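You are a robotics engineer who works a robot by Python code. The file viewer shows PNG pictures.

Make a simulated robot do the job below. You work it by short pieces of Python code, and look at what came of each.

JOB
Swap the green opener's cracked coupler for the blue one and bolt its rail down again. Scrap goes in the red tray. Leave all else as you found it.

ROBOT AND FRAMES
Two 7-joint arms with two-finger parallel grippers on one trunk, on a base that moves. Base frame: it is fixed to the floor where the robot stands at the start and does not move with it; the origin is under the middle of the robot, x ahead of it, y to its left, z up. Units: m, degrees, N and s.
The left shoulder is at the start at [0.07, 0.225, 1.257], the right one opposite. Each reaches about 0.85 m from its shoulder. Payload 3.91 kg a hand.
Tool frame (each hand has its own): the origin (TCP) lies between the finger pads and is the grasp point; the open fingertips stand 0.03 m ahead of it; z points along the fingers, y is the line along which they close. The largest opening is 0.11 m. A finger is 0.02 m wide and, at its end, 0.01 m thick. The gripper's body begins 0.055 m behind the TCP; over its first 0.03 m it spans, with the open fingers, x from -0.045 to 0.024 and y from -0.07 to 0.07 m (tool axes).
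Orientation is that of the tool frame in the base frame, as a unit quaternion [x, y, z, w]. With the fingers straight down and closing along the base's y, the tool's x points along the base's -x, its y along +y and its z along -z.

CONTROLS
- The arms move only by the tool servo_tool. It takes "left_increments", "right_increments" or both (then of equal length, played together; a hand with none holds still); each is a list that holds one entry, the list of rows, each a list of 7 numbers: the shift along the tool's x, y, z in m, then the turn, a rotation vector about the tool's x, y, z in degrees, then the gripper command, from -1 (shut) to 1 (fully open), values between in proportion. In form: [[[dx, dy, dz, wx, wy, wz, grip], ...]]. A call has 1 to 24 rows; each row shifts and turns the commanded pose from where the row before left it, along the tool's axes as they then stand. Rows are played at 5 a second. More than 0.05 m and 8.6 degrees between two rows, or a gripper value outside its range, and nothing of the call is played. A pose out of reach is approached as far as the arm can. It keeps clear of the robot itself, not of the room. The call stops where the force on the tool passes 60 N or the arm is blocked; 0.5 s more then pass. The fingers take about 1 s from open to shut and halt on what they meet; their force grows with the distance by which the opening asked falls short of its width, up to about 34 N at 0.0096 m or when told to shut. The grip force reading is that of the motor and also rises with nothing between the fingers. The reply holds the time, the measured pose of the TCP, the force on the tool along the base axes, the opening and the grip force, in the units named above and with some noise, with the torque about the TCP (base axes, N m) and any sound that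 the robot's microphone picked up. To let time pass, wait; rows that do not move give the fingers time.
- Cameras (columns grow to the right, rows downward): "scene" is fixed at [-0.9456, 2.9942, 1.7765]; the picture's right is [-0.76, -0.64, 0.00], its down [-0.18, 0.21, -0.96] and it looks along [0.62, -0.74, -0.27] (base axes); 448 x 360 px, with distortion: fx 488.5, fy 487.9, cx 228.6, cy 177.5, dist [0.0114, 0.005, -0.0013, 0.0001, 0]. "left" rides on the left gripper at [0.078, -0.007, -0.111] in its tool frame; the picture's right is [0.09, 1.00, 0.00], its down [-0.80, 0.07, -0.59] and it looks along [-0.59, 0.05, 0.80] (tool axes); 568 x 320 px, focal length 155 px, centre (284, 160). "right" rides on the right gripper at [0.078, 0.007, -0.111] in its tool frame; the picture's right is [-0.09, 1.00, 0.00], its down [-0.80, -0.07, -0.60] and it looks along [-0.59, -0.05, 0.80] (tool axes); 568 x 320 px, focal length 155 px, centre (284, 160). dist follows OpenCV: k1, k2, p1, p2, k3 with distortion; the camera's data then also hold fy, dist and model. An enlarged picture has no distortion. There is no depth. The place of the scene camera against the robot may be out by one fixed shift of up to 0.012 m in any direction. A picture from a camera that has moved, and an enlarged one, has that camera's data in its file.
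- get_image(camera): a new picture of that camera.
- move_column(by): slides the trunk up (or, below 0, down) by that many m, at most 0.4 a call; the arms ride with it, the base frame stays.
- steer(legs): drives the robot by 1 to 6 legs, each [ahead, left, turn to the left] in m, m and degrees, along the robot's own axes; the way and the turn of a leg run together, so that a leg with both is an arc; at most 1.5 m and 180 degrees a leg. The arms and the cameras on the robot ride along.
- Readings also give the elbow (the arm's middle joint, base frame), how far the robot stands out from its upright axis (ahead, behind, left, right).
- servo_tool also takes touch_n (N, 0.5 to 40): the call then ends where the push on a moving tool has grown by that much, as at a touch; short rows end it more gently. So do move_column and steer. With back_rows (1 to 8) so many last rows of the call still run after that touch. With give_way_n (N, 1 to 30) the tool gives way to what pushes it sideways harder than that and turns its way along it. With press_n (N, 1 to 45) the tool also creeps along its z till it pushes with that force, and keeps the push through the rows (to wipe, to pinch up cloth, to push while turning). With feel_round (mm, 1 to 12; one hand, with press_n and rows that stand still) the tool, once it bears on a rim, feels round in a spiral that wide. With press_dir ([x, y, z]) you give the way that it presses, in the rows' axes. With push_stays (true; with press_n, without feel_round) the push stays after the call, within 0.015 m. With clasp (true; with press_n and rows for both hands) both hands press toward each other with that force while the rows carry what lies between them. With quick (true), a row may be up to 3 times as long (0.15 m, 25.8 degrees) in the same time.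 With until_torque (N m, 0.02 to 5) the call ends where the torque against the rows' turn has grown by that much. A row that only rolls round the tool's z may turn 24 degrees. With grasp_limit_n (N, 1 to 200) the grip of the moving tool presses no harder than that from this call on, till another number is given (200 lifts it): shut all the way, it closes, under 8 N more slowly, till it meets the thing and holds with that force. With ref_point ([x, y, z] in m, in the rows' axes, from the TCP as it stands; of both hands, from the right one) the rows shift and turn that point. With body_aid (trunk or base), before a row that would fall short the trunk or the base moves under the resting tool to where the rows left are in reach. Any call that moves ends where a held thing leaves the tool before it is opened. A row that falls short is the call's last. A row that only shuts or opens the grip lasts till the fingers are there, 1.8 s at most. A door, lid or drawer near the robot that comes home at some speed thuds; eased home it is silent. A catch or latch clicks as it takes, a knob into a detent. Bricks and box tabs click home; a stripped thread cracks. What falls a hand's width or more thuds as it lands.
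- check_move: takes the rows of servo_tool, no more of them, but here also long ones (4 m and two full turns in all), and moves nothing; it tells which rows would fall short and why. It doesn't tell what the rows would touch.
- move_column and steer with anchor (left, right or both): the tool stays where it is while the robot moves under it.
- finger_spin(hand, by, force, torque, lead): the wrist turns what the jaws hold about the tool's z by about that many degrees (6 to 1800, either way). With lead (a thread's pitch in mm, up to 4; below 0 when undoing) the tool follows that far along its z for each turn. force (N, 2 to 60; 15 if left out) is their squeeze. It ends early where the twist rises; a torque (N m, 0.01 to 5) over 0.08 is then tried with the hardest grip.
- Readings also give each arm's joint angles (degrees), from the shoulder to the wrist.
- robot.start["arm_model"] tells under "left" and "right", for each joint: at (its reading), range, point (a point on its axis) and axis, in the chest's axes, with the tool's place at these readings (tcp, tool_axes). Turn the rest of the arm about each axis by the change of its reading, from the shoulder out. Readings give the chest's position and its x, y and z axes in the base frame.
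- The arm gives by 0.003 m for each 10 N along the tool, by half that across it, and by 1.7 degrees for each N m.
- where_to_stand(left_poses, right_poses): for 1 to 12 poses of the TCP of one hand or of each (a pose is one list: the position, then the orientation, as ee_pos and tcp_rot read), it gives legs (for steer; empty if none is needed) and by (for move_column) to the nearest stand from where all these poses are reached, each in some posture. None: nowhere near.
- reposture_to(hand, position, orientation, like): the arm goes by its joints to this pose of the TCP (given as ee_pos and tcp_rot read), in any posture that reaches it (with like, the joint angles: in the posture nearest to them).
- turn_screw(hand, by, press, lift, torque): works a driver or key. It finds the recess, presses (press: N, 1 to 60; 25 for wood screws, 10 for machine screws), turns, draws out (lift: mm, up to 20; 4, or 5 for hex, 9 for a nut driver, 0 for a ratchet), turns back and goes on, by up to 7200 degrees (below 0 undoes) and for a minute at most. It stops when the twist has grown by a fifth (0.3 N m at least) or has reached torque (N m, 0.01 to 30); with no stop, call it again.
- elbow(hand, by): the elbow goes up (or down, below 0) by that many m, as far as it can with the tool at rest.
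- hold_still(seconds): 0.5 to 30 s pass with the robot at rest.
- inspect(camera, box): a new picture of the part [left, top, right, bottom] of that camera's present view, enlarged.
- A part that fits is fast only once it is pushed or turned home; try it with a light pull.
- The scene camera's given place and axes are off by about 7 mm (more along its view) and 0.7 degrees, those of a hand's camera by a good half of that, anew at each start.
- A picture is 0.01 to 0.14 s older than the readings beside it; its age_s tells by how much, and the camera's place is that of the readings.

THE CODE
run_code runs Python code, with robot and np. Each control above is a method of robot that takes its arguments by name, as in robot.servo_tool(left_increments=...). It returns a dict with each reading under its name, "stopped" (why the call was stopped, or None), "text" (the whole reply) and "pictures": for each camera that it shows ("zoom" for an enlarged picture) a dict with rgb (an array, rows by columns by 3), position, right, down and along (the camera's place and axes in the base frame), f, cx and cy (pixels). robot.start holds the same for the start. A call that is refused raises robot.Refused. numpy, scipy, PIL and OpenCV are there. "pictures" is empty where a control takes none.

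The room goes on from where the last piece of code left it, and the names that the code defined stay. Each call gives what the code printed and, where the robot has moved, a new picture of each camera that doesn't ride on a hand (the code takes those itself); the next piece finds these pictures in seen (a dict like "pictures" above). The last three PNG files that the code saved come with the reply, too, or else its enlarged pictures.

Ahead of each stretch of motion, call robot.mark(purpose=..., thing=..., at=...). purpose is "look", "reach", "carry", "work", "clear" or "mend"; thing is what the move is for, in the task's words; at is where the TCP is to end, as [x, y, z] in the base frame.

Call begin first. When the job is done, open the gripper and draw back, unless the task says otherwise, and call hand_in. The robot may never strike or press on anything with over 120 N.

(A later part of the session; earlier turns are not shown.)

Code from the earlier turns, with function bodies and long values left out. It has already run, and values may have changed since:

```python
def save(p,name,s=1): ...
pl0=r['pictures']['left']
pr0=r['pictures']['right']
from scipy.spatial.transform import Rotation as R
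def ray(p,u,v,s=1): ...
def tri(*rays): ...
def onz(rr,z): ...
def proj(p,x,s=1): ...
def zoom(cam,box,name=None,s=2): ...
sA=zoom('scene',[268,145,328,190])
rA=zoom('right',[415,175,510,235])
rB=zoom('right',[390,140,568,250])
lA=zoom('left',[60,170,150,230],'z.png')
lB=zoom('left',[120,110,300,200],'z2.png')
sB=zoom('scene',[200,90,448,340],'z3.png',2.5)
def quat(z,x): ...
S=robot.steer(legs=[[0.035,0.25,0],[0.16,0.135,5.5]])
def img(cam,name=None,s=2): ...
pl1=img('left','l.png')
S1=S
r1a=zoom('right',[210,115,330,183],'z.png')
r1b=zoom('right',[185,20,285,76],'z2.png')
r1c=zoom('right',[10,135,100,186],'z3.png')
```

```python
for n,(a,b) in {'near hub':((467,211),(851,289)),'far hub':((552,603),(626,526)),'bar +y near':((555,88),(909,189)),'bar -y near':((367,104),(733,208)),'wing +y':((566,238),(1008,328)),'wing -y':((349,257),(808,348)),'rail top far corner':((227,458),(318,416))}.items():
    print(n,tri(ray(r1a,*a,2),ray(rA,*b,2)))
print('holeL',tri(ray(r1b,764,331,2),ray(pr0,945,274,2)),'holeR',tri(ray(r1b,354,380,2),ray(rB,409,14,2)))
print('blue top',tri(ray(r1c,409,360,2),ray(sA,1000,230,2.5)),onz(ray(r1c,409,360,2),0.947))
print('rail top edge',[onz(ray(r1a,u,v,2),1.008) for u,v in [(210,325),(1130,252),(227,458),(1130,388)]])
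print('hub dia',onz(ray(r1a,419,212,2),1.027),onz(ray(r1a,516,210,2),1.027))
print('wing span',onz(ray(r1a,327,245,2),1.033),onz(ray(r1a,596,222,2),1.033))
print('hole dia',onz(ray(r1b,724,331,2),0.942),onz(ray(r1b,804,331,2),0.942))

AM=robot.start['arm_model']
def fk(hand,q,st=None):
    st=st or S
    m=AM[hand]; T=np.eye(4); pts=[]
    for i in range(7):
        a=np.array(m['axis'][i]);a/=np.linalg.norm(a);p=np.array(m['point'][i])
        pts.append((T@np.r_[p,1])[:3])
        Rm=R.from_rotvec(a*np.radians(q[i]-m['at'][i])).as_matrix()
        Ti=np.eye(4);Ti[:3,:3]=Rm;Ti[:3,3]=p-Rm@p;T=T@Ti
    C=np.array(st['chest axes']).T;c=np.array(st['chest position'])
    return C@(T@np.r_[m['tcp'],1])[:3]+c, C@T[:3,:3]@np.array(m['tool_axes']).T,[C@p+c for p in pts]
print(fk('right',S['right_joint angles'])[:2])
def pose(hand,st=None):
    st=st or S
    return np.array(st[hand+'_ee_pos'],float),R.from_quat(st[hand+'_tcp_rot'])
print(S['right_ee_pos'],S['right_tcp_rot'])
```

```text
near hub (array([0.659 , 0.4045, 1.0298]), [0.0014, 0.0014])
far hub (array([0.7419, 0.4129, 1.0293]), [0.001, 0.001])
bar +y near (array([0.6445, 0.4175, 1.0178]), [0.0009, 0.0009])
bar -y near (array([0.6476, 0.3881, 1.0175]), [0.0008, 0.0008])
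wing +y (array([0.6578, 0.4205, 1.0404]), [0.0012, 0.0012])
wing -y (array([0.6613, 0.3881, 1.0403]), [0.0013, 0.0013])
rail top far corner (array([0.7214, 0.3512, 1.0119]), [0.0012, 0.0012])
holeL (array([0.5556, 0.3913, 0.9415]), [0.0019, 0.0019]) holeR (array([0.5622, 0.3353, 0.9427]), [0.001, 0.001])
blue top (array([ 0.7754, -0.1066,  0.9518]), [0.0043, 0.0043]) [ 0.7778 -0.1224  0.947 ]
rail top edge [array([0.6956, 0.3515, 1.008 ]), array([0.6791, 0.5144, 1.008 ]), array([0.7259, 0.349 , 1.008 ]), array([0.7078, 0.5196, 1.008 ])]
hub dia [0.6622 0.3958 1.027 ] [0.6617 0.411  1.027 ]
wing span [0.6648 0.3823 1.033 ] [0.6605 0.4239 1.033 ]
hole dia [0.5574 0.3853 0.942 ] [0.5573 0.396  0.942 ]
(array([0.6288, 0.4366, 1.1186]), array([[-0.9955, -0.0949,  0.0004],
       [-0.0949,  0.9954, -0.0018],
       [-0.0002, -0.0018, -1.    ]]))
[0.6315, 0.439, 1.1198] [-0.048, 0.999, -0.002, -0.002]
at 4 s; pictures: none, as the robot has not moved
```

```python
TH=5.7
U=np.array([np.cos(np.radians(TH)),np.sin(np.radians(TH)),0]);V=np.array([-U[1],U[0],0]);Z=np.array([0,0,1.])
def down(roll):  # roll about tool z from tool x = -U
    return R.from_quat(quat(-Z,-U))*R.from_euler('z',roll,degrees=True)
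def g_of(w): return float(np.clip(w/0.055-1,-1,1))
G={'left':1.0,'right':1.0}
def rows_from(p0,R0,seq):
    rows=[]
    for p,Rr,g in seq:
        rows.append([*map(float,R0.inv().apply(np.array(p)-p0)),*map(float,(R0.inv()*Rr).as_rotvec(degrees=True)),float(g)])
        p0,R0=np.array(p),Rr
    return rows
def line(p0,R0,p1,R1,g0,g1,step=0.035,ang=8.0,n=None,rv=None):
    rv=(R0.inv()*R1).as_rotvec(degrees=True) if rv is None else rv
    n=n or max(1,int(np.ceil(max(np.linalg.norm(np.array(p1)-p0)/step,np.linalg.norm(rv)/ang))))
    return [(p0+(np.array(p1)-p0)*k/n,R0*R.from_rotvec(rv*k/n,degrees=True),g0+(g1-g0)*k/n) for k in range(1,n+1)]
def brief(h):
    t=S['text'].split('\n')
    keys=('time','left_','right_','trunk','robot x','stands','chest')
    extra=[l for l in t if not l.startswith(keys)]
    print(h,'t',S['time'],'p',S[h+'_ee_pos'],'F',S[h+'_ft_force'],'M',S[h+'_moment'],'op',S[h+'_opening'],'gf',S[h+'_grip_force'],'q',S[h+'_joint angles'],'stop',S['stopped'],extra)
def play(hand,rows,quiet=False,**kw):
    global S
    for i in range(0,len(rows),24):
        S=robot.servo_tool(**{hand+'_increments':[rows[i:i+24]]},**kw)
        G[hand]=rows[i:i+24][-1][6]
        if not quiet: brief(hand)
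        if S['stopped']: break
    return S
def go(hand,p,Rr=None,g=None,step=0.035,ang=8.0,n=None,**kw):
    p0,R0=pose(hand); Rr=R0 if Rr is None else Rr; g=G[hand] if g is None else g
    return play(hand,rows_from(p0,R0,line(p0,R0,p,Rr,G[hand],g,step,ang,n)),**kw)
def zoomat(cam,x,name=None,w=100,s=2):
    p=img(cam); c=proj(p,x); H,W=p['rgb'].shape[:2]; h=w*H/W
    l=min(max(c[0]-w/2,0),W-w); t=min(max(c[1]-h/2,0),H-h)
    return zoom(cam,[l,t,l+w,t+h],name,s)
B1=np.array([0.659,0.4045,1.0298]);B2=np.array([0.7419,0.4129,1.0293])
robot.mark(purpose='reach',thing='near wing bolt',at=[0.659,0.4045,1.051])
go('right',[0.647,0.42,1.108],down(90),g_of(0.08))
r2a=zoomat('right',(B1+B2)/2,'z.png',w=130); S2=S
go('right',[0.659,0.4045,1.088],down(180),g_of(0.058))
r3a=zoomat('right',B1,'z2.png',w=130); S3=S
r3b=zoomat('right',B2,'z3.png',w=100)
```

```text
right t 7.5 p [0.6456, 0.4184, 1.1092] F [-0.1, -0.2, 0.0] M [-0.02, 0.03, 0.02] op 0.0799 gf 0.1 q [131.1, 11.9, -117.9, 99.7, -65.0, 36.2, -94.1] stop None ["right joints allow a turn about the tool's z of: [270.0, -100.0]"]
right t 10.4 p [0.6601, 0.4036, 1.0878] F [-0.2, 0.3, -0.5] M [-0.01, 0.05, -0.01] op 0.0582 gf 0.0 q [123.1, 15.1, -113.4, 97.3, -71.9, 29.5, -10.1] stop None ["right joints allow a turn about the tool's z of: [180.0, -180.0]"]
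at 10 s; pictures: scene, z.png, z2.png, z3.png
```

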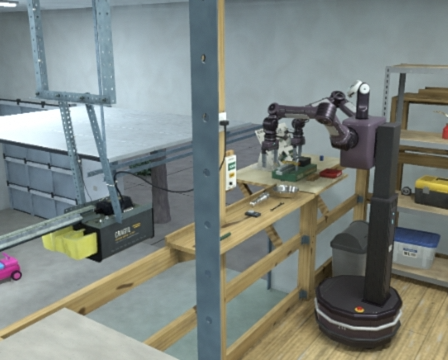

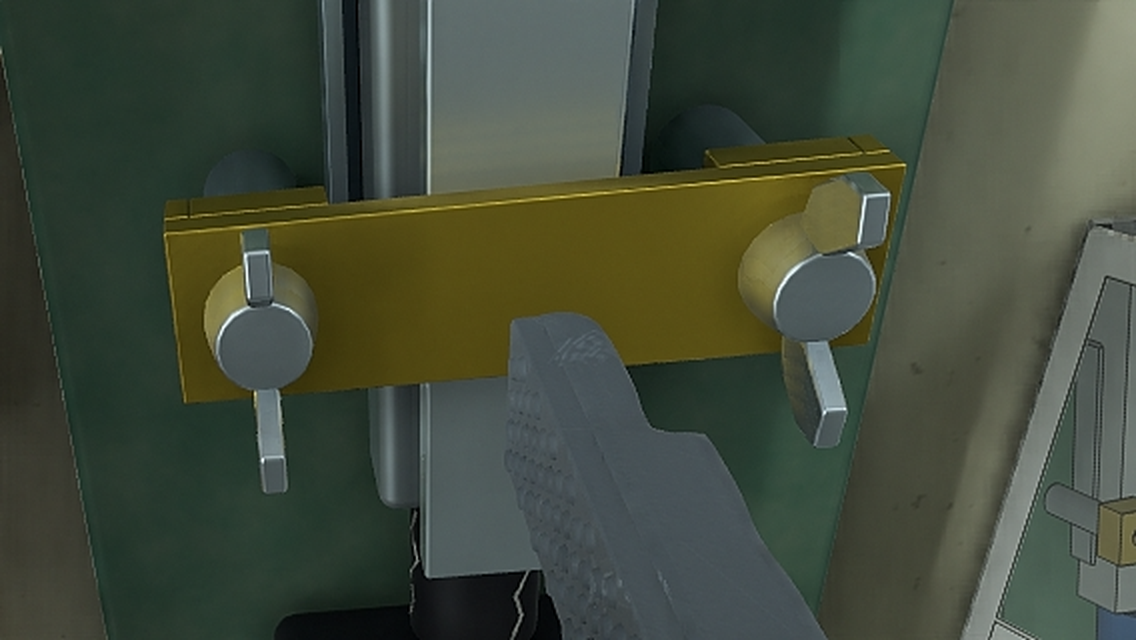

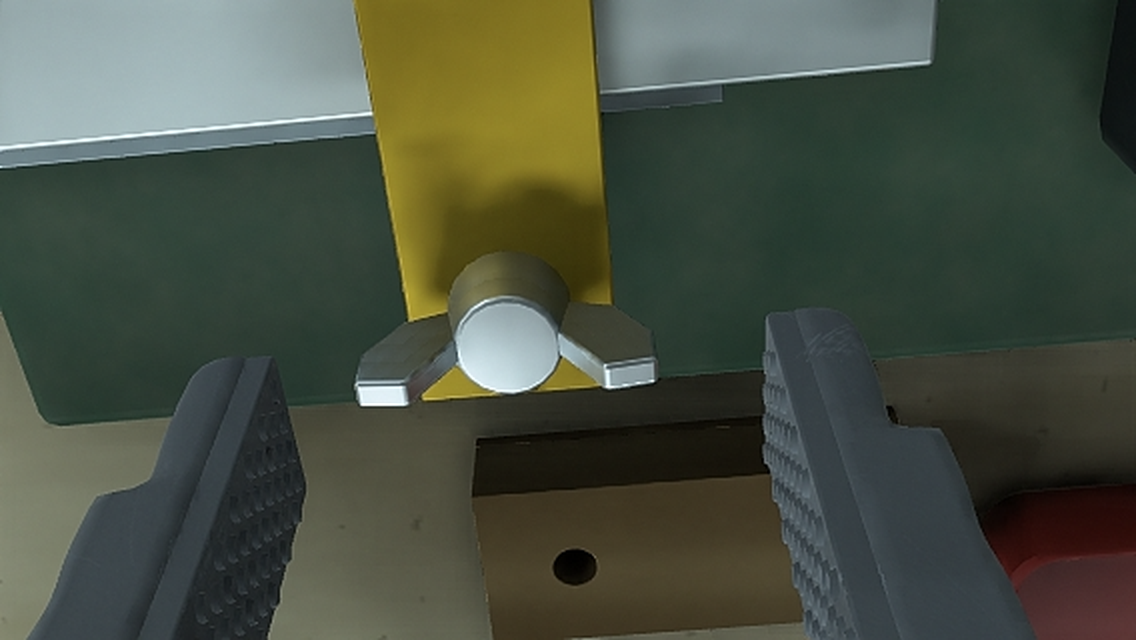

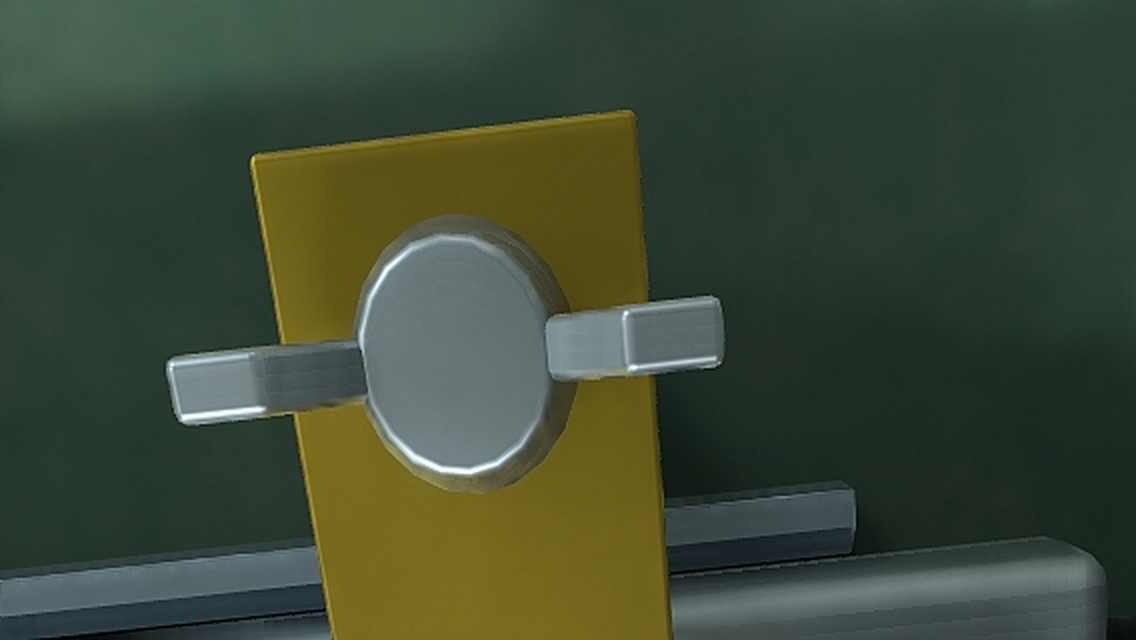

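```python
from scipy.optimize import least_squares
OBS=[]
def add(view,p,d,s=2):
    for k,uv in d.items(): OBS.append((view,p,k,np.array(uv,float)/s))
add('1',r1a,dict(h1=(467,211),h2=(552,603),bA=(555,88),bB=(367,104),w1p=(566,238),w1m=(349,257),rtf=(227,458)))
add('1',r1b,dict(hL=(764,331),hR=(354,380)))
add('2',r2a,dict(h1=(264,345),h2=(825,295),bA=(165,234),bB=(184,403),bC=(906,164),bD=(868,343),w1p=(259,275),w1m=(273,474),w2p=(875,220),w2m=(831,427),rtn=(426,578)))
add('3',r3a,dict(h1=(507,346),bA=(423,400),w1p=(383,394),w1m=(630,374),hL=(575,566),rtn=(932,63)))
add('3',r3b,dict(h2=(457,353),bC=(251,157),bD=(635,112),w2p=(216,388),w2m=(673,335)))
add('0',rA,dict(h1=(851,289),h2=(626,526),bA=(909,189),bB=(733,208),w1p=(1008,328),w1m=(808,348),rtf=(318,416),rtn=(368,340),bD=(477,519),w2p=(755,566),w2m=(586,582)))
add('0',rB,dict(hR=(409,14)))
def corr(p,c,vw=None):
    A=np.c_[p['right'],p['down'],p['along']]
    q=dict(p); q['position']=np.array(p['position'])+A@c[:3]
    A2=A@R.from_rotvec(c[3:6]).as_matrix()
    if vw is not None:
        q['position']=q['position']+vw[:3]; A2=R.from_rotvec(vw[3:]).as_matrix()@A2
    q['right'],q['down'],q['along']=A2.T
    return q
def bundle(OBS,loose=('0',),verbose=True):
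    names=sorted({o[2] for o in OBS}); names=[n for n in names if len({o[0] for o in OBS if o[2]==n})>1]
    ob=[o for o in OBS if o[2] in names]; views=sorted({o[0] for o in ob})
    X0=[tri(*[ray(o[1],*o[3]) for o in ob if o[2]==n])[0] for n in names]
    def f(x):
        c=x[:6];vw=x[6:6+6*len(views)].reshape(-1,6);X=x[6+6*len(views):].reshape(-1,3)
        r=list(c[:3]/0.003)+list(c[3:]/np.radians(0.35))
        for i,v in enumerate(views):
            r+=list(vw[i,:3]/(0.003 if v in loose else 0.0003))+list(vw[i,3:]/np.radians(0.3 if v in loose else 0.06))
        for v,p,k,uv in ob:
            r+=list((proj(corr(p,c,vw[views.index(v)]),X[names.index(k)])-uv)/0.8)
        return np.array(r)
    sol=least_squares(f,np.r_[np.zeros(6+6*len(views)),np.ravel(X0)],x_scale=0.001)
    sd=np.sqrt(np.diag(np.linalg.inv(sol.jac.T@sol.jac)))
    X=sol.x[6+6*len(views):].reshape(-1,3); sX=sd[6+6*len(views):].reshape(-1,3)
    if verbose:
        print('rms',np.sqrt(np.mean(sol.fun**2)),'cam mm',sol.x[:3]*1e3,'deg',np.degrees(sol.x[3:6]),'sd',sd[:3]*1e3,np.degrees(sd[3:6]))
        for n,a,b in zip(names,X,sX): print(n,a,b*1e3)
    return sol.x[:6],dict(zip(names,X))
CR,P=bundle(OBS)
p3,R3=pose('right',S3)
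for t in [(0.01,-0.0291,0.03),(-0.01,-0.0291,0.03),(0.01,0.0291,0.03),(-0.01,0.0291,0.03)]:
    print(t,proj(corr(r3a,CR),p3+R3.apply(t),2),proj(r3a,p3+R3.apply(t),2))
r3=img('right','r.png')
r3c=zoomat('right',[0.56,0.36,0.942],'z.png',w=95)
r3d=zoomat('right',[0.71,0.335,0.98],'z2.png',w=95)
```

```text
rms 0.6467566762430942 cam mm [ 3.3579 -3.1324 -2.346 ] deg [-0.5567  0.2099  0.0586] sd [0.5958 1.9034 2.4734] [0.144  0.1815 0.2186]
bA [0.6433 0.4212 1.0208] [0.2785 0.272  3.2559]
bB [0.6464 0.3918 1.0203] [0.31   0.3317 3.2477]
bC [0.7536 0.4329 1.0209] [0.7945 0.5934 3.294 ]
bD [0.7567 0.4035 1.0208] [0.819  0.5784 3.2728]
h1 [0.6582 0.4083 1.0325] [0.2925 0.2781 3.2251]
h2 [0.7418 0.4169 1.0321] [0.7202 0.518  3.2437]
hL [0.5567 0.3953 0.945 ] [0.6266 0.5559 3.5736]
hR [0.5624 0.3399 0.9451] [0.6682 0.7106 3.4584]
rtf [0.7205 0.3553 1.0148] [0.708  0.6146 3.2672]
rtn [0.6917 0.3518 1.0147] [0.5381 0.538  3.2537]
w1m [0.66   0.3919 1.043 ] [0.3092 0.3125 3.1973]
w1p [0.6567 0.4242 1.0432] [0.2859 0.2724 3.2071]
w2m [0.7432 0.4006 1.0429] [0.7387 0.5249 3.2146]
w2p [0.7397 0.433  1.0432] [0.7104 0.5345 3.2244]
(0.01, -0.0291, 0.03) [287.9976 374.9722] [318.577  358.3165]
(-0.01, -0.0291, 0.03) [320.9657 514.9026] [349.7665 501.9761]
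(0.01, 0.0291, 0.03) [784.6518 335.3363] [822.5742 317.8025]
(-0.01, 0.0291, 0.03) [782.4469 480.6084] [818.0501 467.1219]
at 10 s; pictures: r.png, z.png, z2.png
```

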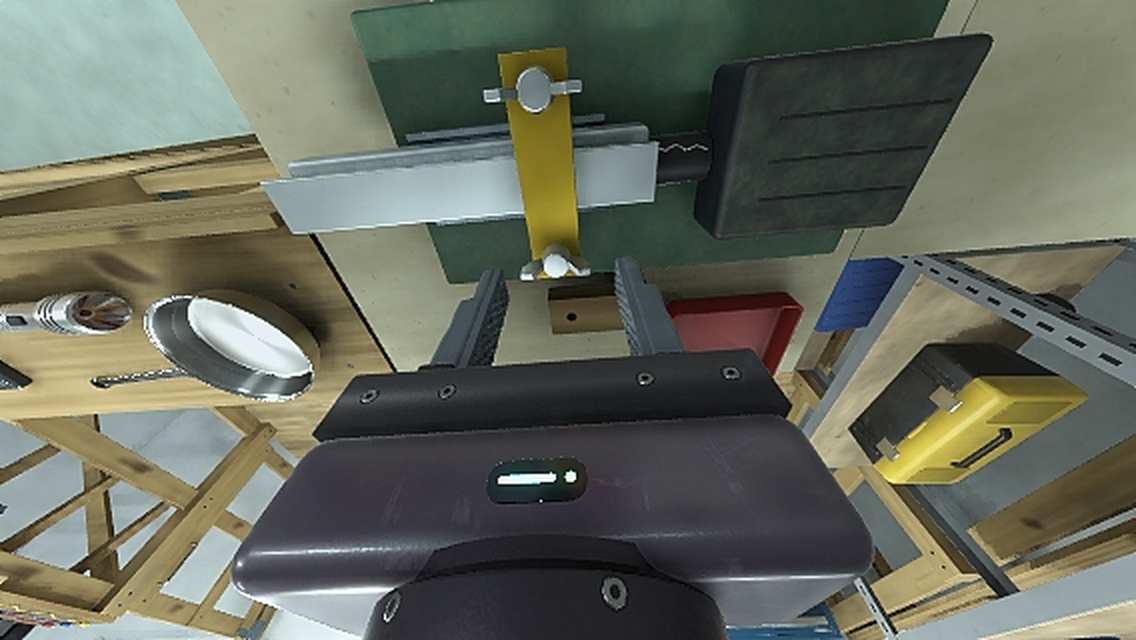

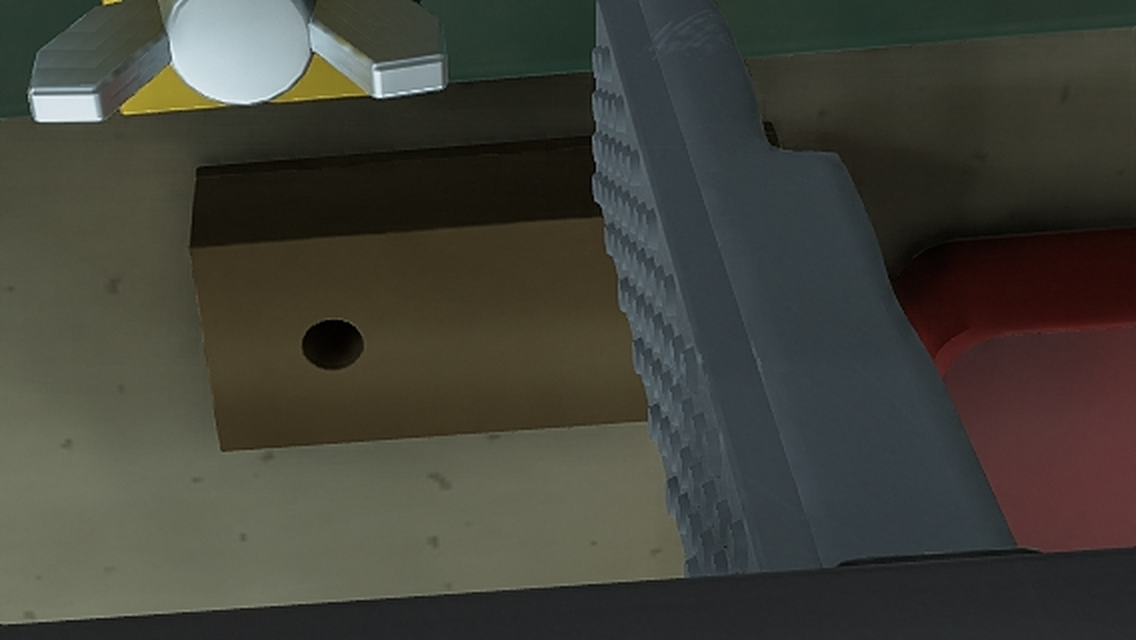

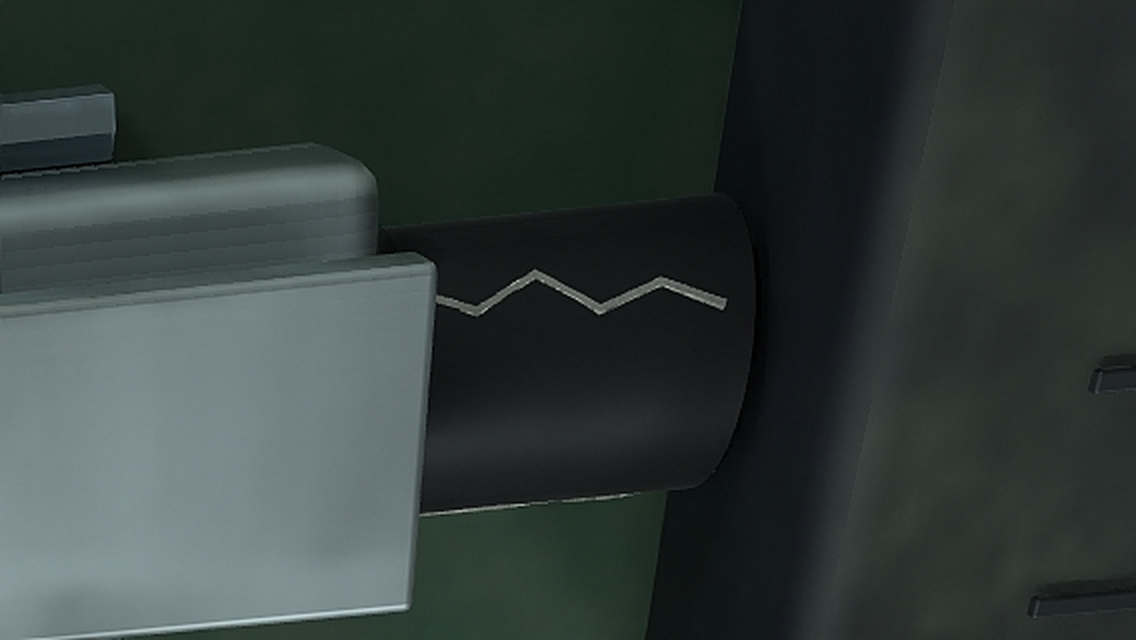

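```python
FO=[]
def addf(p,st,side,near,far,s=2):
    FO.append((p,st,side,1,np.array(near)/s))
    if far: FO.append((p,st,side,-1,np.array(far)/s))
addf(r3a,S3,-1,(273,357),(306,490));addf(r3a,S3,1,(767,315),(764,447));addf(r2a,S2,1,(512,321),(505,455));addf(r1a,S1,-1,(163,201),(212,337))
for p,st in [(r1a,S1),(r2a,S2),(r3a,S3)]:
    pp,RR=pose('right',st); print(RR.inv().apply(p['position']-pp),RR.inv().apply(p['right']),RR.inv().apply(p['along']))
def bundle(OBS,FO,hand='right',loose=('0',),verbose=True,sp=0.0006,sr=0.15):
    names=sorted({o[2] for o in OBS}); names=[n for n in names if len({o[0] for o in OBS if o[2]==n})>1]
    ob=[o for o in OBS if o[2] in names]; views=sorted({o[0] for o in ob})
    X0=[tri(*[ray(o[1],*o[3]) for o in ob if o[2]==n])[0] for n in names]
    k=9+6*len(views)
    def f(x):
        c=x[:6];fg=x[6:9];vw=x[9:k].reshape(-1,6);X=x[k:].reshape(-1,3)
        r=list(c[:3]/0.003)+list(c[3:]/np.radians(0.35))+list(fg/0.001)
        for i,v in enumerate(views):
            r+=list(vw[i,:3]/(0.003 if v in loose else sp))+list(vw[i,3:]/np.radians(0.3 if v in loose else sr))
        for v,p,kk,uv in ob:
            r+=list((proj(corr(p,c,vw[views.index(v)]),X[names.index(kk)])-uv)/0.8)
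        for p,st,side,sx,uv in FO:
            pp,RR=pose(hand,st)
            r+=list((proj(corr(p,c),pp+RR.apply([sx*(0.01+fg[0]),side*(st[hand+'_opening']/2+fg[1]),0.03+fg[2]]))-uv)/1.5)
        return np.array(r)
    sol=least_squares(f,np.r_[np.zeros(k),np.ravel(X0)],x_scale=0.001)
    sd=np.sqrt(np.diag(np.linalg.inv(sol.jac.T@sol.jac)))
    X=sol.x[k:].reshape(-1,3); sX=sd[k:].reshape(-1,3)
    if verbose:
        print('rms',np.sqrt(np.mean(sol.fun**2)),'cam mm',sol.x[:3]*1e3,'deg',np.degrees(sol.x[3:6]),'sd',sd[:3]*1e3,np.degrees(sd[3:6]),'finger',sol.x[6:9]*1e3)
        for v,w in zip(views,sol.x[9:k].reshape(-1,6)): print('view',v,w[:3]*1e3,np.degrees(w[3:]))
        for n,a,b in zip(names,X,sX): print(n,a,np.round(b*1e3,1))
    return sol.x[:6],dict(zip(names,X))
CR,P=bundle(OBS,FO)
```

```text
[ 0.0778  0.0079 -0.1099] [-0.0893  0.996   0.0003] [-0.5927 -0.0534  0.8037]
[ 0.078   0.0068 -0.1098] [-0.088   0.9961 -0.0021] [-0.5911 -0.0505  0.805 ]
[ 0.0792  0.0054 -0.1104] [-0.0886  0.9961  0.0014] [-0.5924 -0.0539  0.8039]
rms 1.0571749287075634 cam mm [ 4.8881  0.1503 -9.8875] deg [-0.578  -0.0648  0.4601] sd [0.5046 0.7393 1.3653] [0.1583 0.1616 0.1343] finger [-0.4991  1.1826  0.8015]
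view 0 [-2.4489 -2.0978 -0.3781] [-0.1181  0.1316 -0.2043]
view 1 [ 0.6619 -0.2664  0.4532] [-0.0501 -0.2049  0.0183]
view 2 [-0.4392  0.102   0.1804] [0.0058 0.0196 0.0168]
view 3 [-0.1248  0.2483 -0.6185] [ 0.0164  0.0333 -0.0419]
bA [0.6438 0.4214 1.0261] [0.5 0.5 1.3]
bB [0.6467 0.3916 1.0257] [0.5 0.5 1.3]
bC [0.7557 0.4323 1.0262] [0.8 0.6 1.5]
bD [0.7586 0.4025 1.0262] [0.8 0.6 1.4]
h1 [0.6588 0.4082 1.038 ] [0.5 0.5 1.3]
h2 [0.7436 0.4162 1.0377] [0.8 0.6 1.4]
hL [0.5559 0.396  0.9496] [0.7 0.7 2. ]
hR [0.5612 0.3398 0.9497] [0.8 0.8 1.6]
rtf [0.7215 0.354  1.0203] [0.8 0.7 1.4]
rtn [0.6923 0.3507 1.0202] [0.6 0.6 1.4]
w1m [0.6605 0.3916 1.0487] [0.5 0.5 1.3]
w1p [0.6574 0.4244 1.0488] [0.5 0.5 1.3]
w2m [0.7449 0.3997 1.0486] [0.8 0.6 1.3]
w2p [0.7416 0.4326 1.0488] [0.7 0.6 1.3]
at 10 s; pictures: none, as the robot has not moved
```

```python
for i in range(4):
    r=robot.get_image(camera='right'); p=r['pictures']['right']; print(p['position'],p['right'],p['along'],[k for k in r.keys()])
print(r3a['position'],r3b['position'],r3['position'])
for p,st,h in [(pr0,robot.start,'right'),(pl0,robot.start,'left'),(pl1,S1,'left')]:
    pp,RR=pose(h,st); print(RR.inv().apply(p['position']-pp),RR.inv().apply(p['right']),RR.inv().apply(p['along']))
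print(S['text'])
```

```text
[0.7392 0.4067 1.1984] [ 0.0153 -0.9999  0.0005] [-0.5931 -0.0094 -0.8051] ['stopped', 'text', 'taken', 'pictures']
[0.7392 0.4067 1.1984] [ 0.0153 -0.9999  0.0005] [-0.5931 -0.0094 -0.8051] ['stopped', 'text', 'taken', 'pictures']
[0.7392 0.4067 1.1984] [ 0.0153 -0.9999  0.0005] [-0.5931 -0.0094 -0.8051] ['stopped', 'text', 'taken', 'pictures']
[0.7392 0.4067 1.1984] [ 0.0153 -0.9999  0.0005] [-0.5931 -0.0094 -0.8051] ['stopped', 'text', 'taken', 'pictures']
[0.7392 0.4067 1.1984] [0.7392 0.4067 1.1984] [0.7392 0.4067 1.1984]
[ 0.0792  0.0063 -0.1108] [-0.0881  0.9961 -0.0023] [-0.5941 -0.0507  0.8028]
[ 0.0764 -0.0067 -0.1121] [ 0.0877  0.9962 -0.0022] [-0.5946  0.0542  0.8022]
[ 0.0765 -0.0078 -0.1108] [0.0895 0.996  0.0015] [-0.5932  0.0522  0.8034]
time: 10.4
left_ee_pos: [0.5048, 0.9208, 1.1666]
left_tcp_rot: [-0.047, 0.999, 0.0, -0.001]
left_ft_force: [0.0, 0.0, -0.5]
left_moment: [0.01, 0.02, 0.01]
left_opening: 0.11
left_grip_force: 0.0
left_joint angles: [7.8, 126.2, -6.3, 102.9, -83.9, 35.6, 100.3]
left_elbow: [0.2115, 0.8656, 1.4344]
right_ee_pos: [0.6601, 0.4036, 1.0878]
right_tcp_rot: [0.999, 0.052, 0.001, 0.001]
right_ft_force: [-0.2, 0.3, -0.5]
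right_moment: [-0.01, 0.05, -0.01]
right_opening: 0.0582
right_grip_force: 0.0
right_joint angles: [123.1, 15.1, -113.4, 97.3, -71.9, 29.5, -10.1]
right_elbow: [0.5362, 0.1386, 1.4101]
right joints allow a turn about the tool's z of: [180.0, -180.0]
trunk travel left (down, up): [-0.752, 0.188]
robot x, y, heading: [0.191, 0.3921, 5.5]
stands out: [0.571, 0.265, 0.566, 0.351]
chest position: [0.1949, 0.3955, 1.2567]
chest axes: [[0.9954, 0.0952, -0.0036], [-0.0952, 0.9955, -0.0017], [0.0034, 0.0021, 1.0]]
at 10 s; pictures: none, as the robot has not moved
```

```python
CT={'right':(np.array([0.078,0.0069,-0.1108]),np.array([-0.0884,0.9961,0.0]),np.array([-0.5927,-0.0526,0.8037])),
    'left':(np.array([0.078,-0.0069,-0.1108]),np.array([0.0884,0.9961,0.0]),np.array([-0.5927,0.0526,0.8037]))}
def cam2tcp(hand,p):
    t,r,a=CT[hand]; At=np.c_[r,np.cross(a,r),a]; A=np.c_[p['right'],p['down'],p['along']]
    RR=R.from_matrix(A@At.T); return np.array(p['position'])-RR.apply(t),RR
for p,st,ro in [(r1a,S1,0),(r2a,S2,90),(r3a,S3,180)]:
    pp,RR=cam2tcp('right',p); print(pp,np.array(st['right_ee_pos'])-pp,(RR*down(ro).inv()).as_rotvec(degrees=True),(pose('right',st)[1]*down(ro).inv()).as_rotvec(degrees=True))
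def pose(hand,st=None):
    if isinstance(st,dict) and 'along' in st: return cam2tcp(hand,st)
    if st is not None and '_cam' in st: return cam2tcp(hand,st['_cam'])
    return cam2tcp(hand,img(hand))
S1['_cam']=r1a;S2['_cam']=r2a;S3=dict(S3);S3['_cam']=r3a
CR,P=bundle(OBS,FO,sp=0.0003,sr=0.06)
```

```text
[0.6316 0.4399 1.1189] [-0.0001 -0.0009  0.0009] [-0.2579  0.2171 -0.2524] [-0.2403  0.2175 -0.1983]
[0.6458 0.4187 1.108 ] [-0.0002 -0.0003  0.0012] [ 0.1341 -0.2789 -0.0821] [ 0.0081 -0.1618 -0.1087]
[0.6612 0.4054 1.0874] [-0.0011 -0.0018  0.0004] [-0.0255 -0.1327  0.2464] [-0.1087 -0.1201  0.2593]
rms 0.6433999942834376 cam mm [ 3.7418 -1.1318 -5.1208] deg [-0.575   0.0927  0.2262] sd [0.4379 0.6987 1.2804] [0.1415 0.1422 0.1314] finger [-0.7567  0.2542  0.3797]
view 0 [ 1.0736  1.3787 -0.6134] [-0.0148  0.1585 -0.1316]
view 1 [ 0.244  -0.1542  0.2702] [-0.0272 -0.0626  0.0015]
view 2 [-0.1691  0.3824  0.0326] [0.048  0.0102 0.0181]
view 3 [-0.0856 -0.242  -0.2967] [-0.0294  0.0058 -0.0137]
bA [0.6434 0.4212 1.0242] [0.3 0.3 1.1]
bB [0.6464 0.3918 1.0237] [0.3 0.3 1.1]
bC [0.7537 0.4325 1.0243] [0.6 0.4 1.2]
bD [0.7567 0.4031 1.0242] [0.7 0.4 1.2]
h1 [0.6582 0.4082 1.0359] [0.3 0.3 1.1]
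h2 [0.7418 0.4165 1.0355] [0.6 0.4 1.1]
hL [0.5566 0.3956 0.9484] [0.6 0.4 1.7]
hR [0.5622 0.3402 0.9485] [0.6 0.6 1.4]
rtf [0.7204 0.355  1.0182] [0.6 0.5 1.2]
rtn [0.6915 0.3516 1.0181] [0.4 0.5 1.2]
w1m [0.66   0.3918 1.0464] [0.3 0.3 1.1]
w1p [0.6567 0.4241 1.0466] [0.3 0.3 1.1]
w2m [0.7432 0.4002 1.0463] [0.6 0.4 1.1]
w2p [0.7398 0.4327 1.0466] [0.6 0.4 1.1]
at 10 s; pictures: none, as the robot has not moved
```

```python
B1=P['h1'].copy();B2=P['h2'].copy()
def where(hand,Rt=None):
    p,Rr=pose(hand); print('  true',p,'' if Rt is None else (Rr*Rt.inv()).as_rotvec(degrees=True)); return p,Rr
robot.mark(purpose='reach',thing='near wing bolt',at=[0.6582,0.4082,1.059])
go('right',[B1[0],B1[1],1.059],down(180),g_of(0.052),step=0.012)
where('right',down(180))
r4a=zoomat('right',B1,'z.png',w=100)
print(proj(corr(r4a,CR),B1,2))
```

```text
right t 11.7 p [0.6552, 0.4088, 1.0604] F [0.2, 0.0, -0.4] M [-0.04, 0.0, 0.01] op 0.0512 gf 0.0 q [119.7, 14.8, -114.1, 98.0, -70.1, 26.4, -8.2] stop None ["right joints allow a turn about the tool's z of: [180.0, -180.0]"]
  true [0.6555 0.4088 1.0585] [-0.0789  0.4789 -0.2408]
[517.3386 320.3685]
at 12 s; pictures: scene, z.png
```

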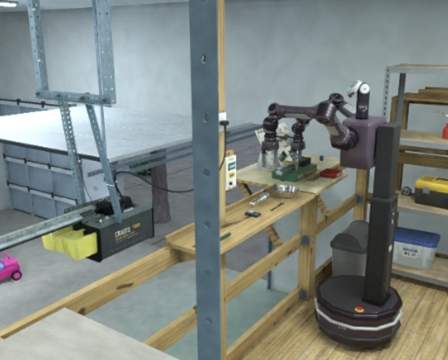

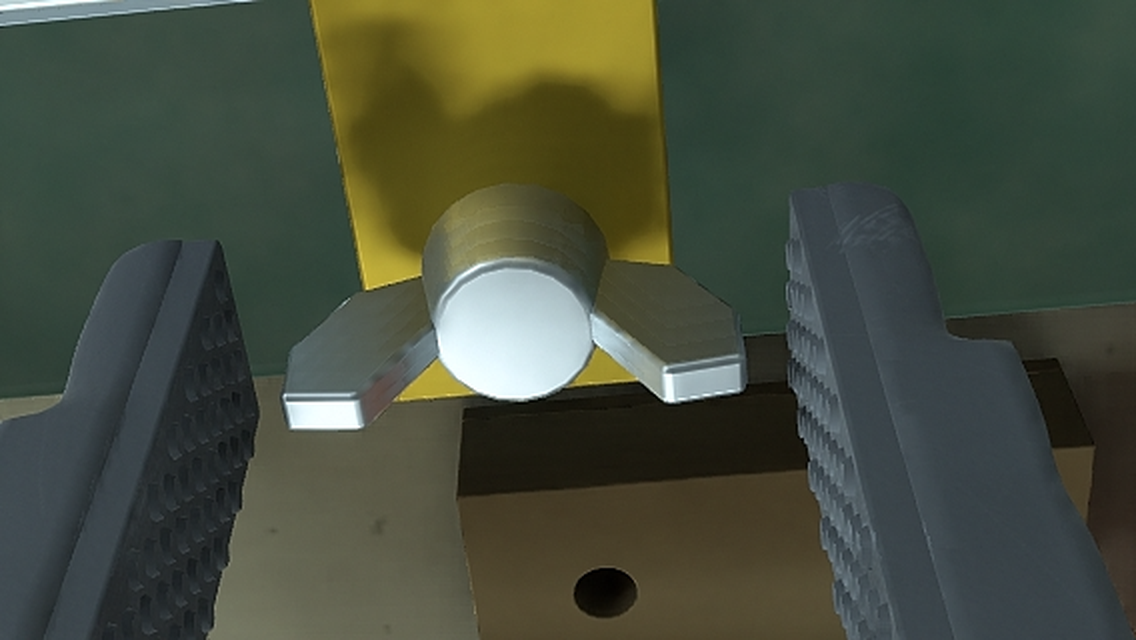

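```python
add('4',r4a,dict(h1=(515,330),w1p=(323,413),w1m=(703,381),hL=(605,593)))
print(onz(ray(corr(r4a,CR),515,330,2),B1[2]))
p,Rr=pose('right')
d=Rr.inv().apply([0.0018,-0.0004,0])
play('right',[[*d,0,0,0,g_of(0.046)],[0,0,0,0,0,0,-1],[0,0,0,0,0,0,-1]])
where('right',down(180))
robot.mark(purpose='work',thing='near wing bolt',at=[0.6582,0.4082,1.065])
play('right',[[0,0,-0.00005,0,0,-15,-1]]*6,until_torque=1.5)
where('right',down(90))
r5a=zoomat('right',B1,'z.png',w=100)
print(proj(corr(r5a,CR),B1,2))
```

```text
[0.6572 0.4085 1.0359]
right t 12.8 p [0.6568, 0.4076, 1.0597] F [-4.1, 1.9, 0.2] M [0.06, 0.01, -0.08] op 0.0386 gf 34.3 q [119.6, 15.0, -114.2, 97.8, -69.9, 26.5, -8.6] stop None ["right joints allow a turn about the tool's z of: [180.0, -180.0]"]
  true [0.6575 0.4079 1.059 ] [ 0.2309  0.4629 -0.1551]
right t 14.5 p [0.6584, 0.4059, 1.0599] F [1.2, -3.5, 0.4] M [0.05, 0.1, -0.06] op 0.0386 gf 33.5 q [130.3, 9.7, -127.2, 100.5, -54.3, 34.0, -91.9] stop None ["right joints allow a turn about the tool's z of: [270.0, -90.0]"]
  true [0.6589 0.407  1.0575] [-0.1525  0.1699  0.1318]
[526.9965 318.9643]
at 14 s; pictures: scene, z.png
```

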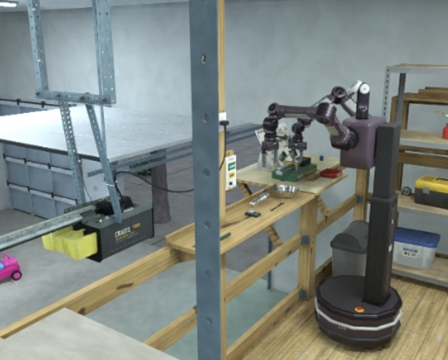

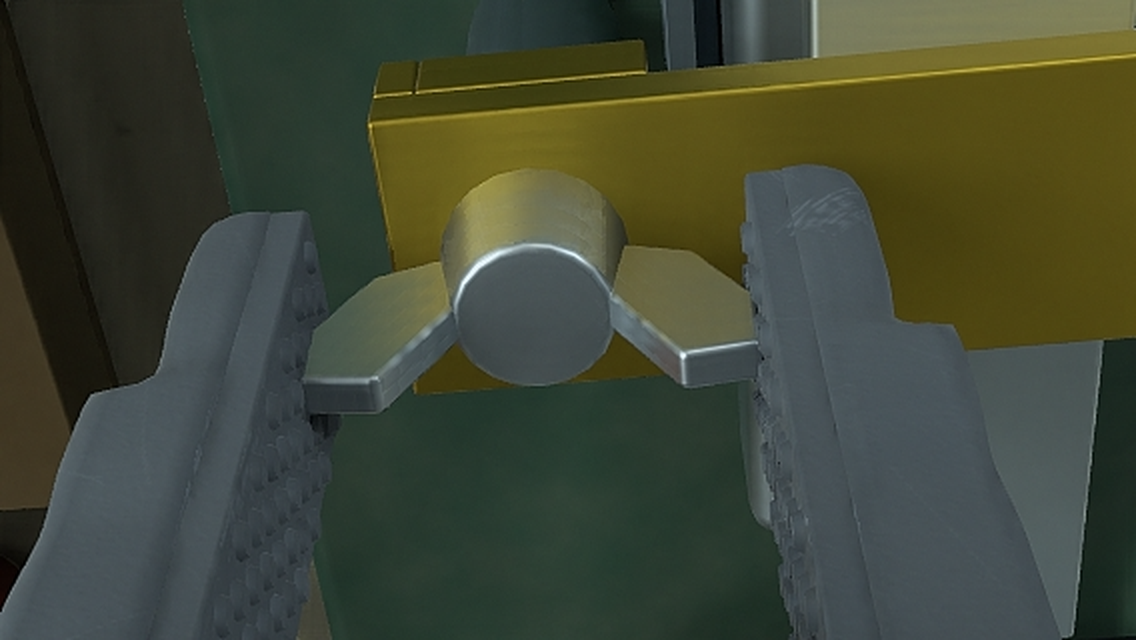

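```python
GO=g_of(0.052)
def undo_stroke(lift=0.0006,pre=(0,0,0)):
    play('right',[[0,0,0,0,0,0,GO]]+[[0,0,0,0,0,22.5,GO]]*8+[[0,0,0,0,0,0,-1]],quiet=True)
    f0=np.array(S['right_ft_force']); op=S['right_opening']
    if abs(op-0.0386)>0.002 or S['stopped']: brief('right'); raise Exception('grip')
    play('right',[[0,0,-lift/8,0,0,-22.5,-1]]*8,quiet=True)
    print('t',S['time'],'F0',f0,'F',S['right_ft_force'],'M',S['right_moment'],'op',S['right_opening'],'p',pose('right')[0],S['stopped'],[l for l in S['text'].split('\n') if 'sound' in l or 'heard' in l])
try:
    undo_stroke(); undo_stroke()
except robot.Refused as e: print(e)
r6a=zoomat('right',B1,'z.png',w=100)
brief('right')
```

```text
t 20.2 F0 [-1.9 -0.3  0.9] F [0.9, 2.6, 0.1] M [0.0, -0.07, 0.06] op 0.0386 p [0.6586 0.4093 1.0594] None []
t 26.3 F0 [ 0.7 -1.   2.2] F [-1.6, 3.0, 0.8] M [0.04, -0.04, -0.05] op 0.0386 p [0.6575 0.4101 1.0605] None []
right t 26.3 p [0.6582, 0.4083, 1.0625] F [-1.6, 3.0, 0.8] M [0.04, -0.04, -0.05] op 0.0386 gf 34.3 q [133.3, 7.9, -130.8, 101.3, -48.8, 35.8, -89.2] stop None ["right joints allow a turn about the tool's z of: [270.0, -90.0]"]
at 26 s; pictures: scene, z.png
```

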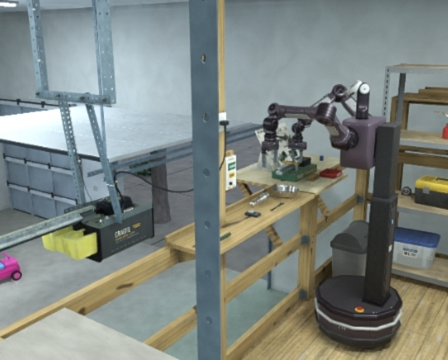

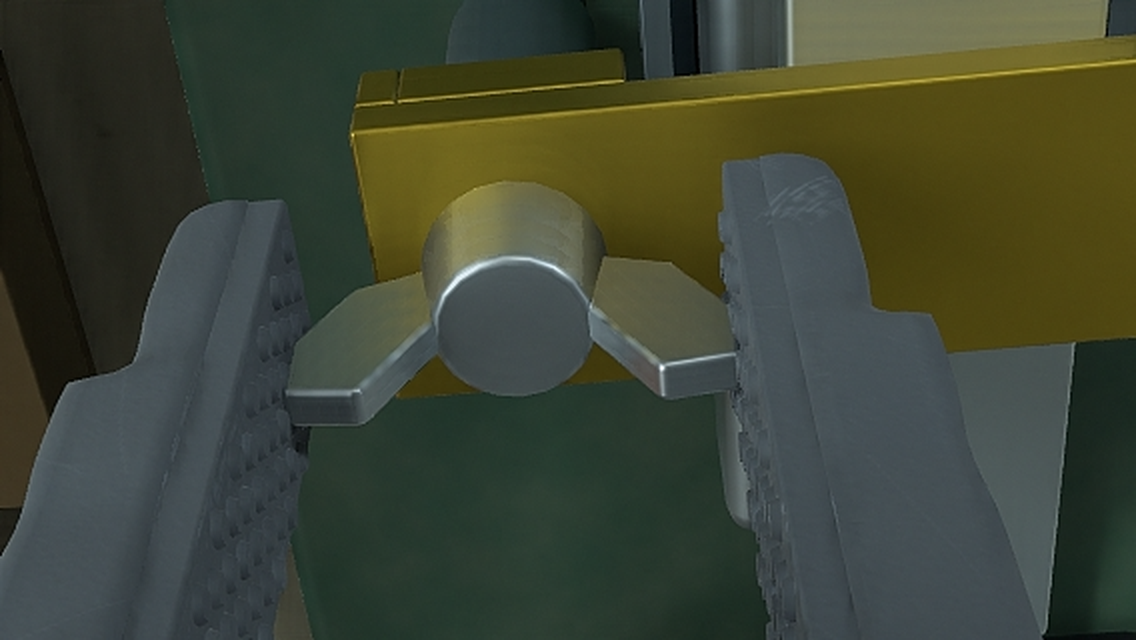

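```python
def extra_lines():
    return [l for l in S['text'].split('\n') if not l.startswith(('time','left_','right_','trunk','robot x','stands','chest','right joints','left joints'))]
def undo_stroke(drop,lift):
    play('right',[[0,0,0,0,0,0,GO]]+[[0,0,drop/8,0,0,22.5,GO]]*8+[[0,0,0,0,0,0,-1]],quiet=True)
    f0=np.array(S['right_ft_force']); op=S['right_opening']; e=extra_lines()
    if abs(op-0.0386)>0.002 or S['stopped']: brief('right'); raise Exception('grip')
    play('right',[[0,0,-lift/8,0,0,-22.5,-1]]*8,quiet=True)
    print('t',S['time'],'F0',f0,'F',S['right_ft_force'],'M',S['right_moment'],'op',S['right_opening'],'p',pose('right')[0],S['stopped'],e,extra_lines())
    return S['right_ft_force'][2]
turned=450; drop=0
for i in range(6):
    fz=undo_stroke(drop,0.0026); drop=0.002; turned+=180
    if fz>-2 or S['stopped']: break
print(turned)
r7a=zoomat('right',B1,'z.png',w=100)
```

```text
t 32.1 F0 [0.6 0.7 0. ] F [-0.7, 2.1, -2.7] M [-0.03, -0.1, -0.01] op 0.0386 p [0.6577 0.4082 1.0615] None [] []
t 37.3 F0 [-0.3 -0.4  0.9] F [2.6, 4.2, -5.8] M [0.05, -0.13, 0.01] op 0.0386 p [0.6582 0.4094 1.0624] None [] []
t 43.8 F0 [-1.5 -0.7  0.4] F [-0.5, 2.3, -2.8] M [0.05, -0.08, -0.01] op 0.0386 p [0.6569 0.409  1.0628] None [] []
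t 49.8 F0 [-0.4  2.1  2. ] F [0.1, 3.9, -2.5] M [0.08, -0.07, -0.01] op 0.0386 p [0.6577 0.4084 1.0646] None [] []
t 56.5 F0 [1.8 0.  0.2] F [3.7, 1.5, -4.1] M [0.07, -0.12, -0.04] op 0.0386 p [0.6586 0.4086 1.0642] None [] []
t 63.0 F0 [1.7 0.6 1.1] F [0.0, -1.1, 0.6] M [0.02, 0.0, 0.01] op 0.0386 p [0.6581 0.4079 1.0663] None [] []
1530
at 63 s; pictures: scene, z.png
```

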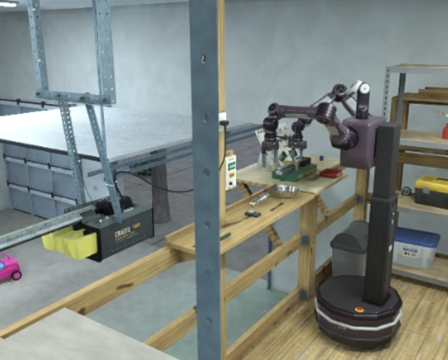

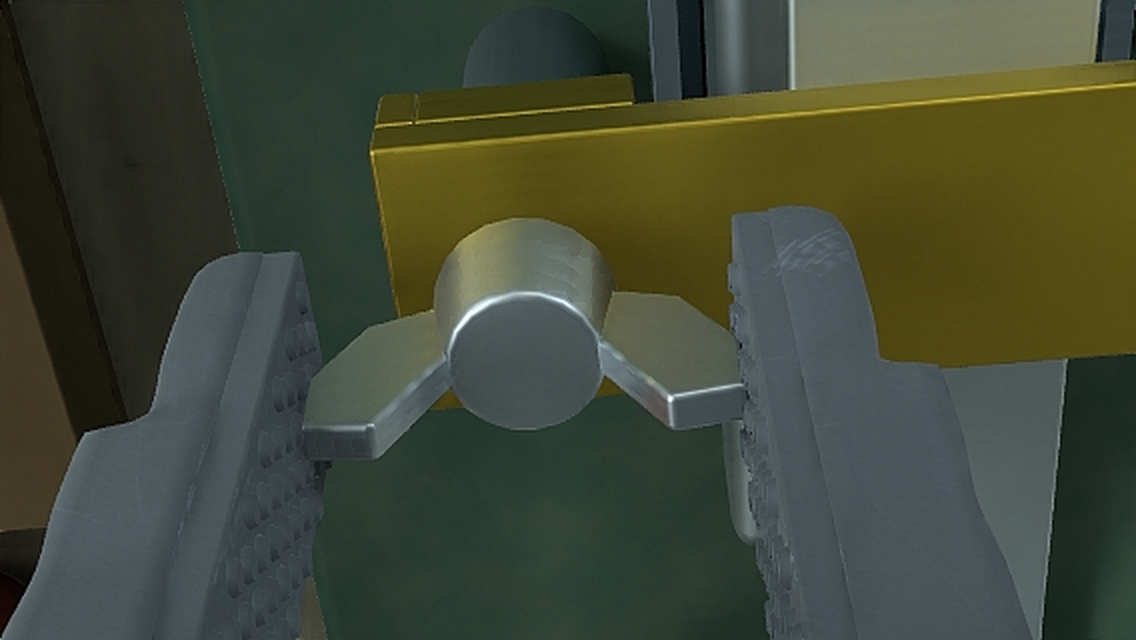

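```python
robot.mark(purpose='carry',thing='near wing bolt',at=[0.5566,0.3956,0.985])
play('right',[[0,0,-0.004,0,0,0,-1]]*9,touch_n=8)
where('right',down(90))
r8a=zoomat('right',B1+[0,0,0.015],'z.png',w=100)
s8=zoom('scene',[268,140,328,188],'z2.png',2.5)
```

```text
right t 65.2 p [0.6586, 0.4073, 1.1054] F [-0.2, -1.2, -0.5] M [0.03, 0.01, 0.04] op 0.0386 gf 34.0 q [137.7, 8.9, -129.1, 100.6, -51.5, 41.2, -90.8] stop None ["right joints allow a turn about the tool's z of: [270.0, -90.0]"]
  true [0.6577 0.4091 1.1026] [ 0.2756  0.4592 -0.0392]
at 65 s; pictures: scene, z.png, z2.png
```

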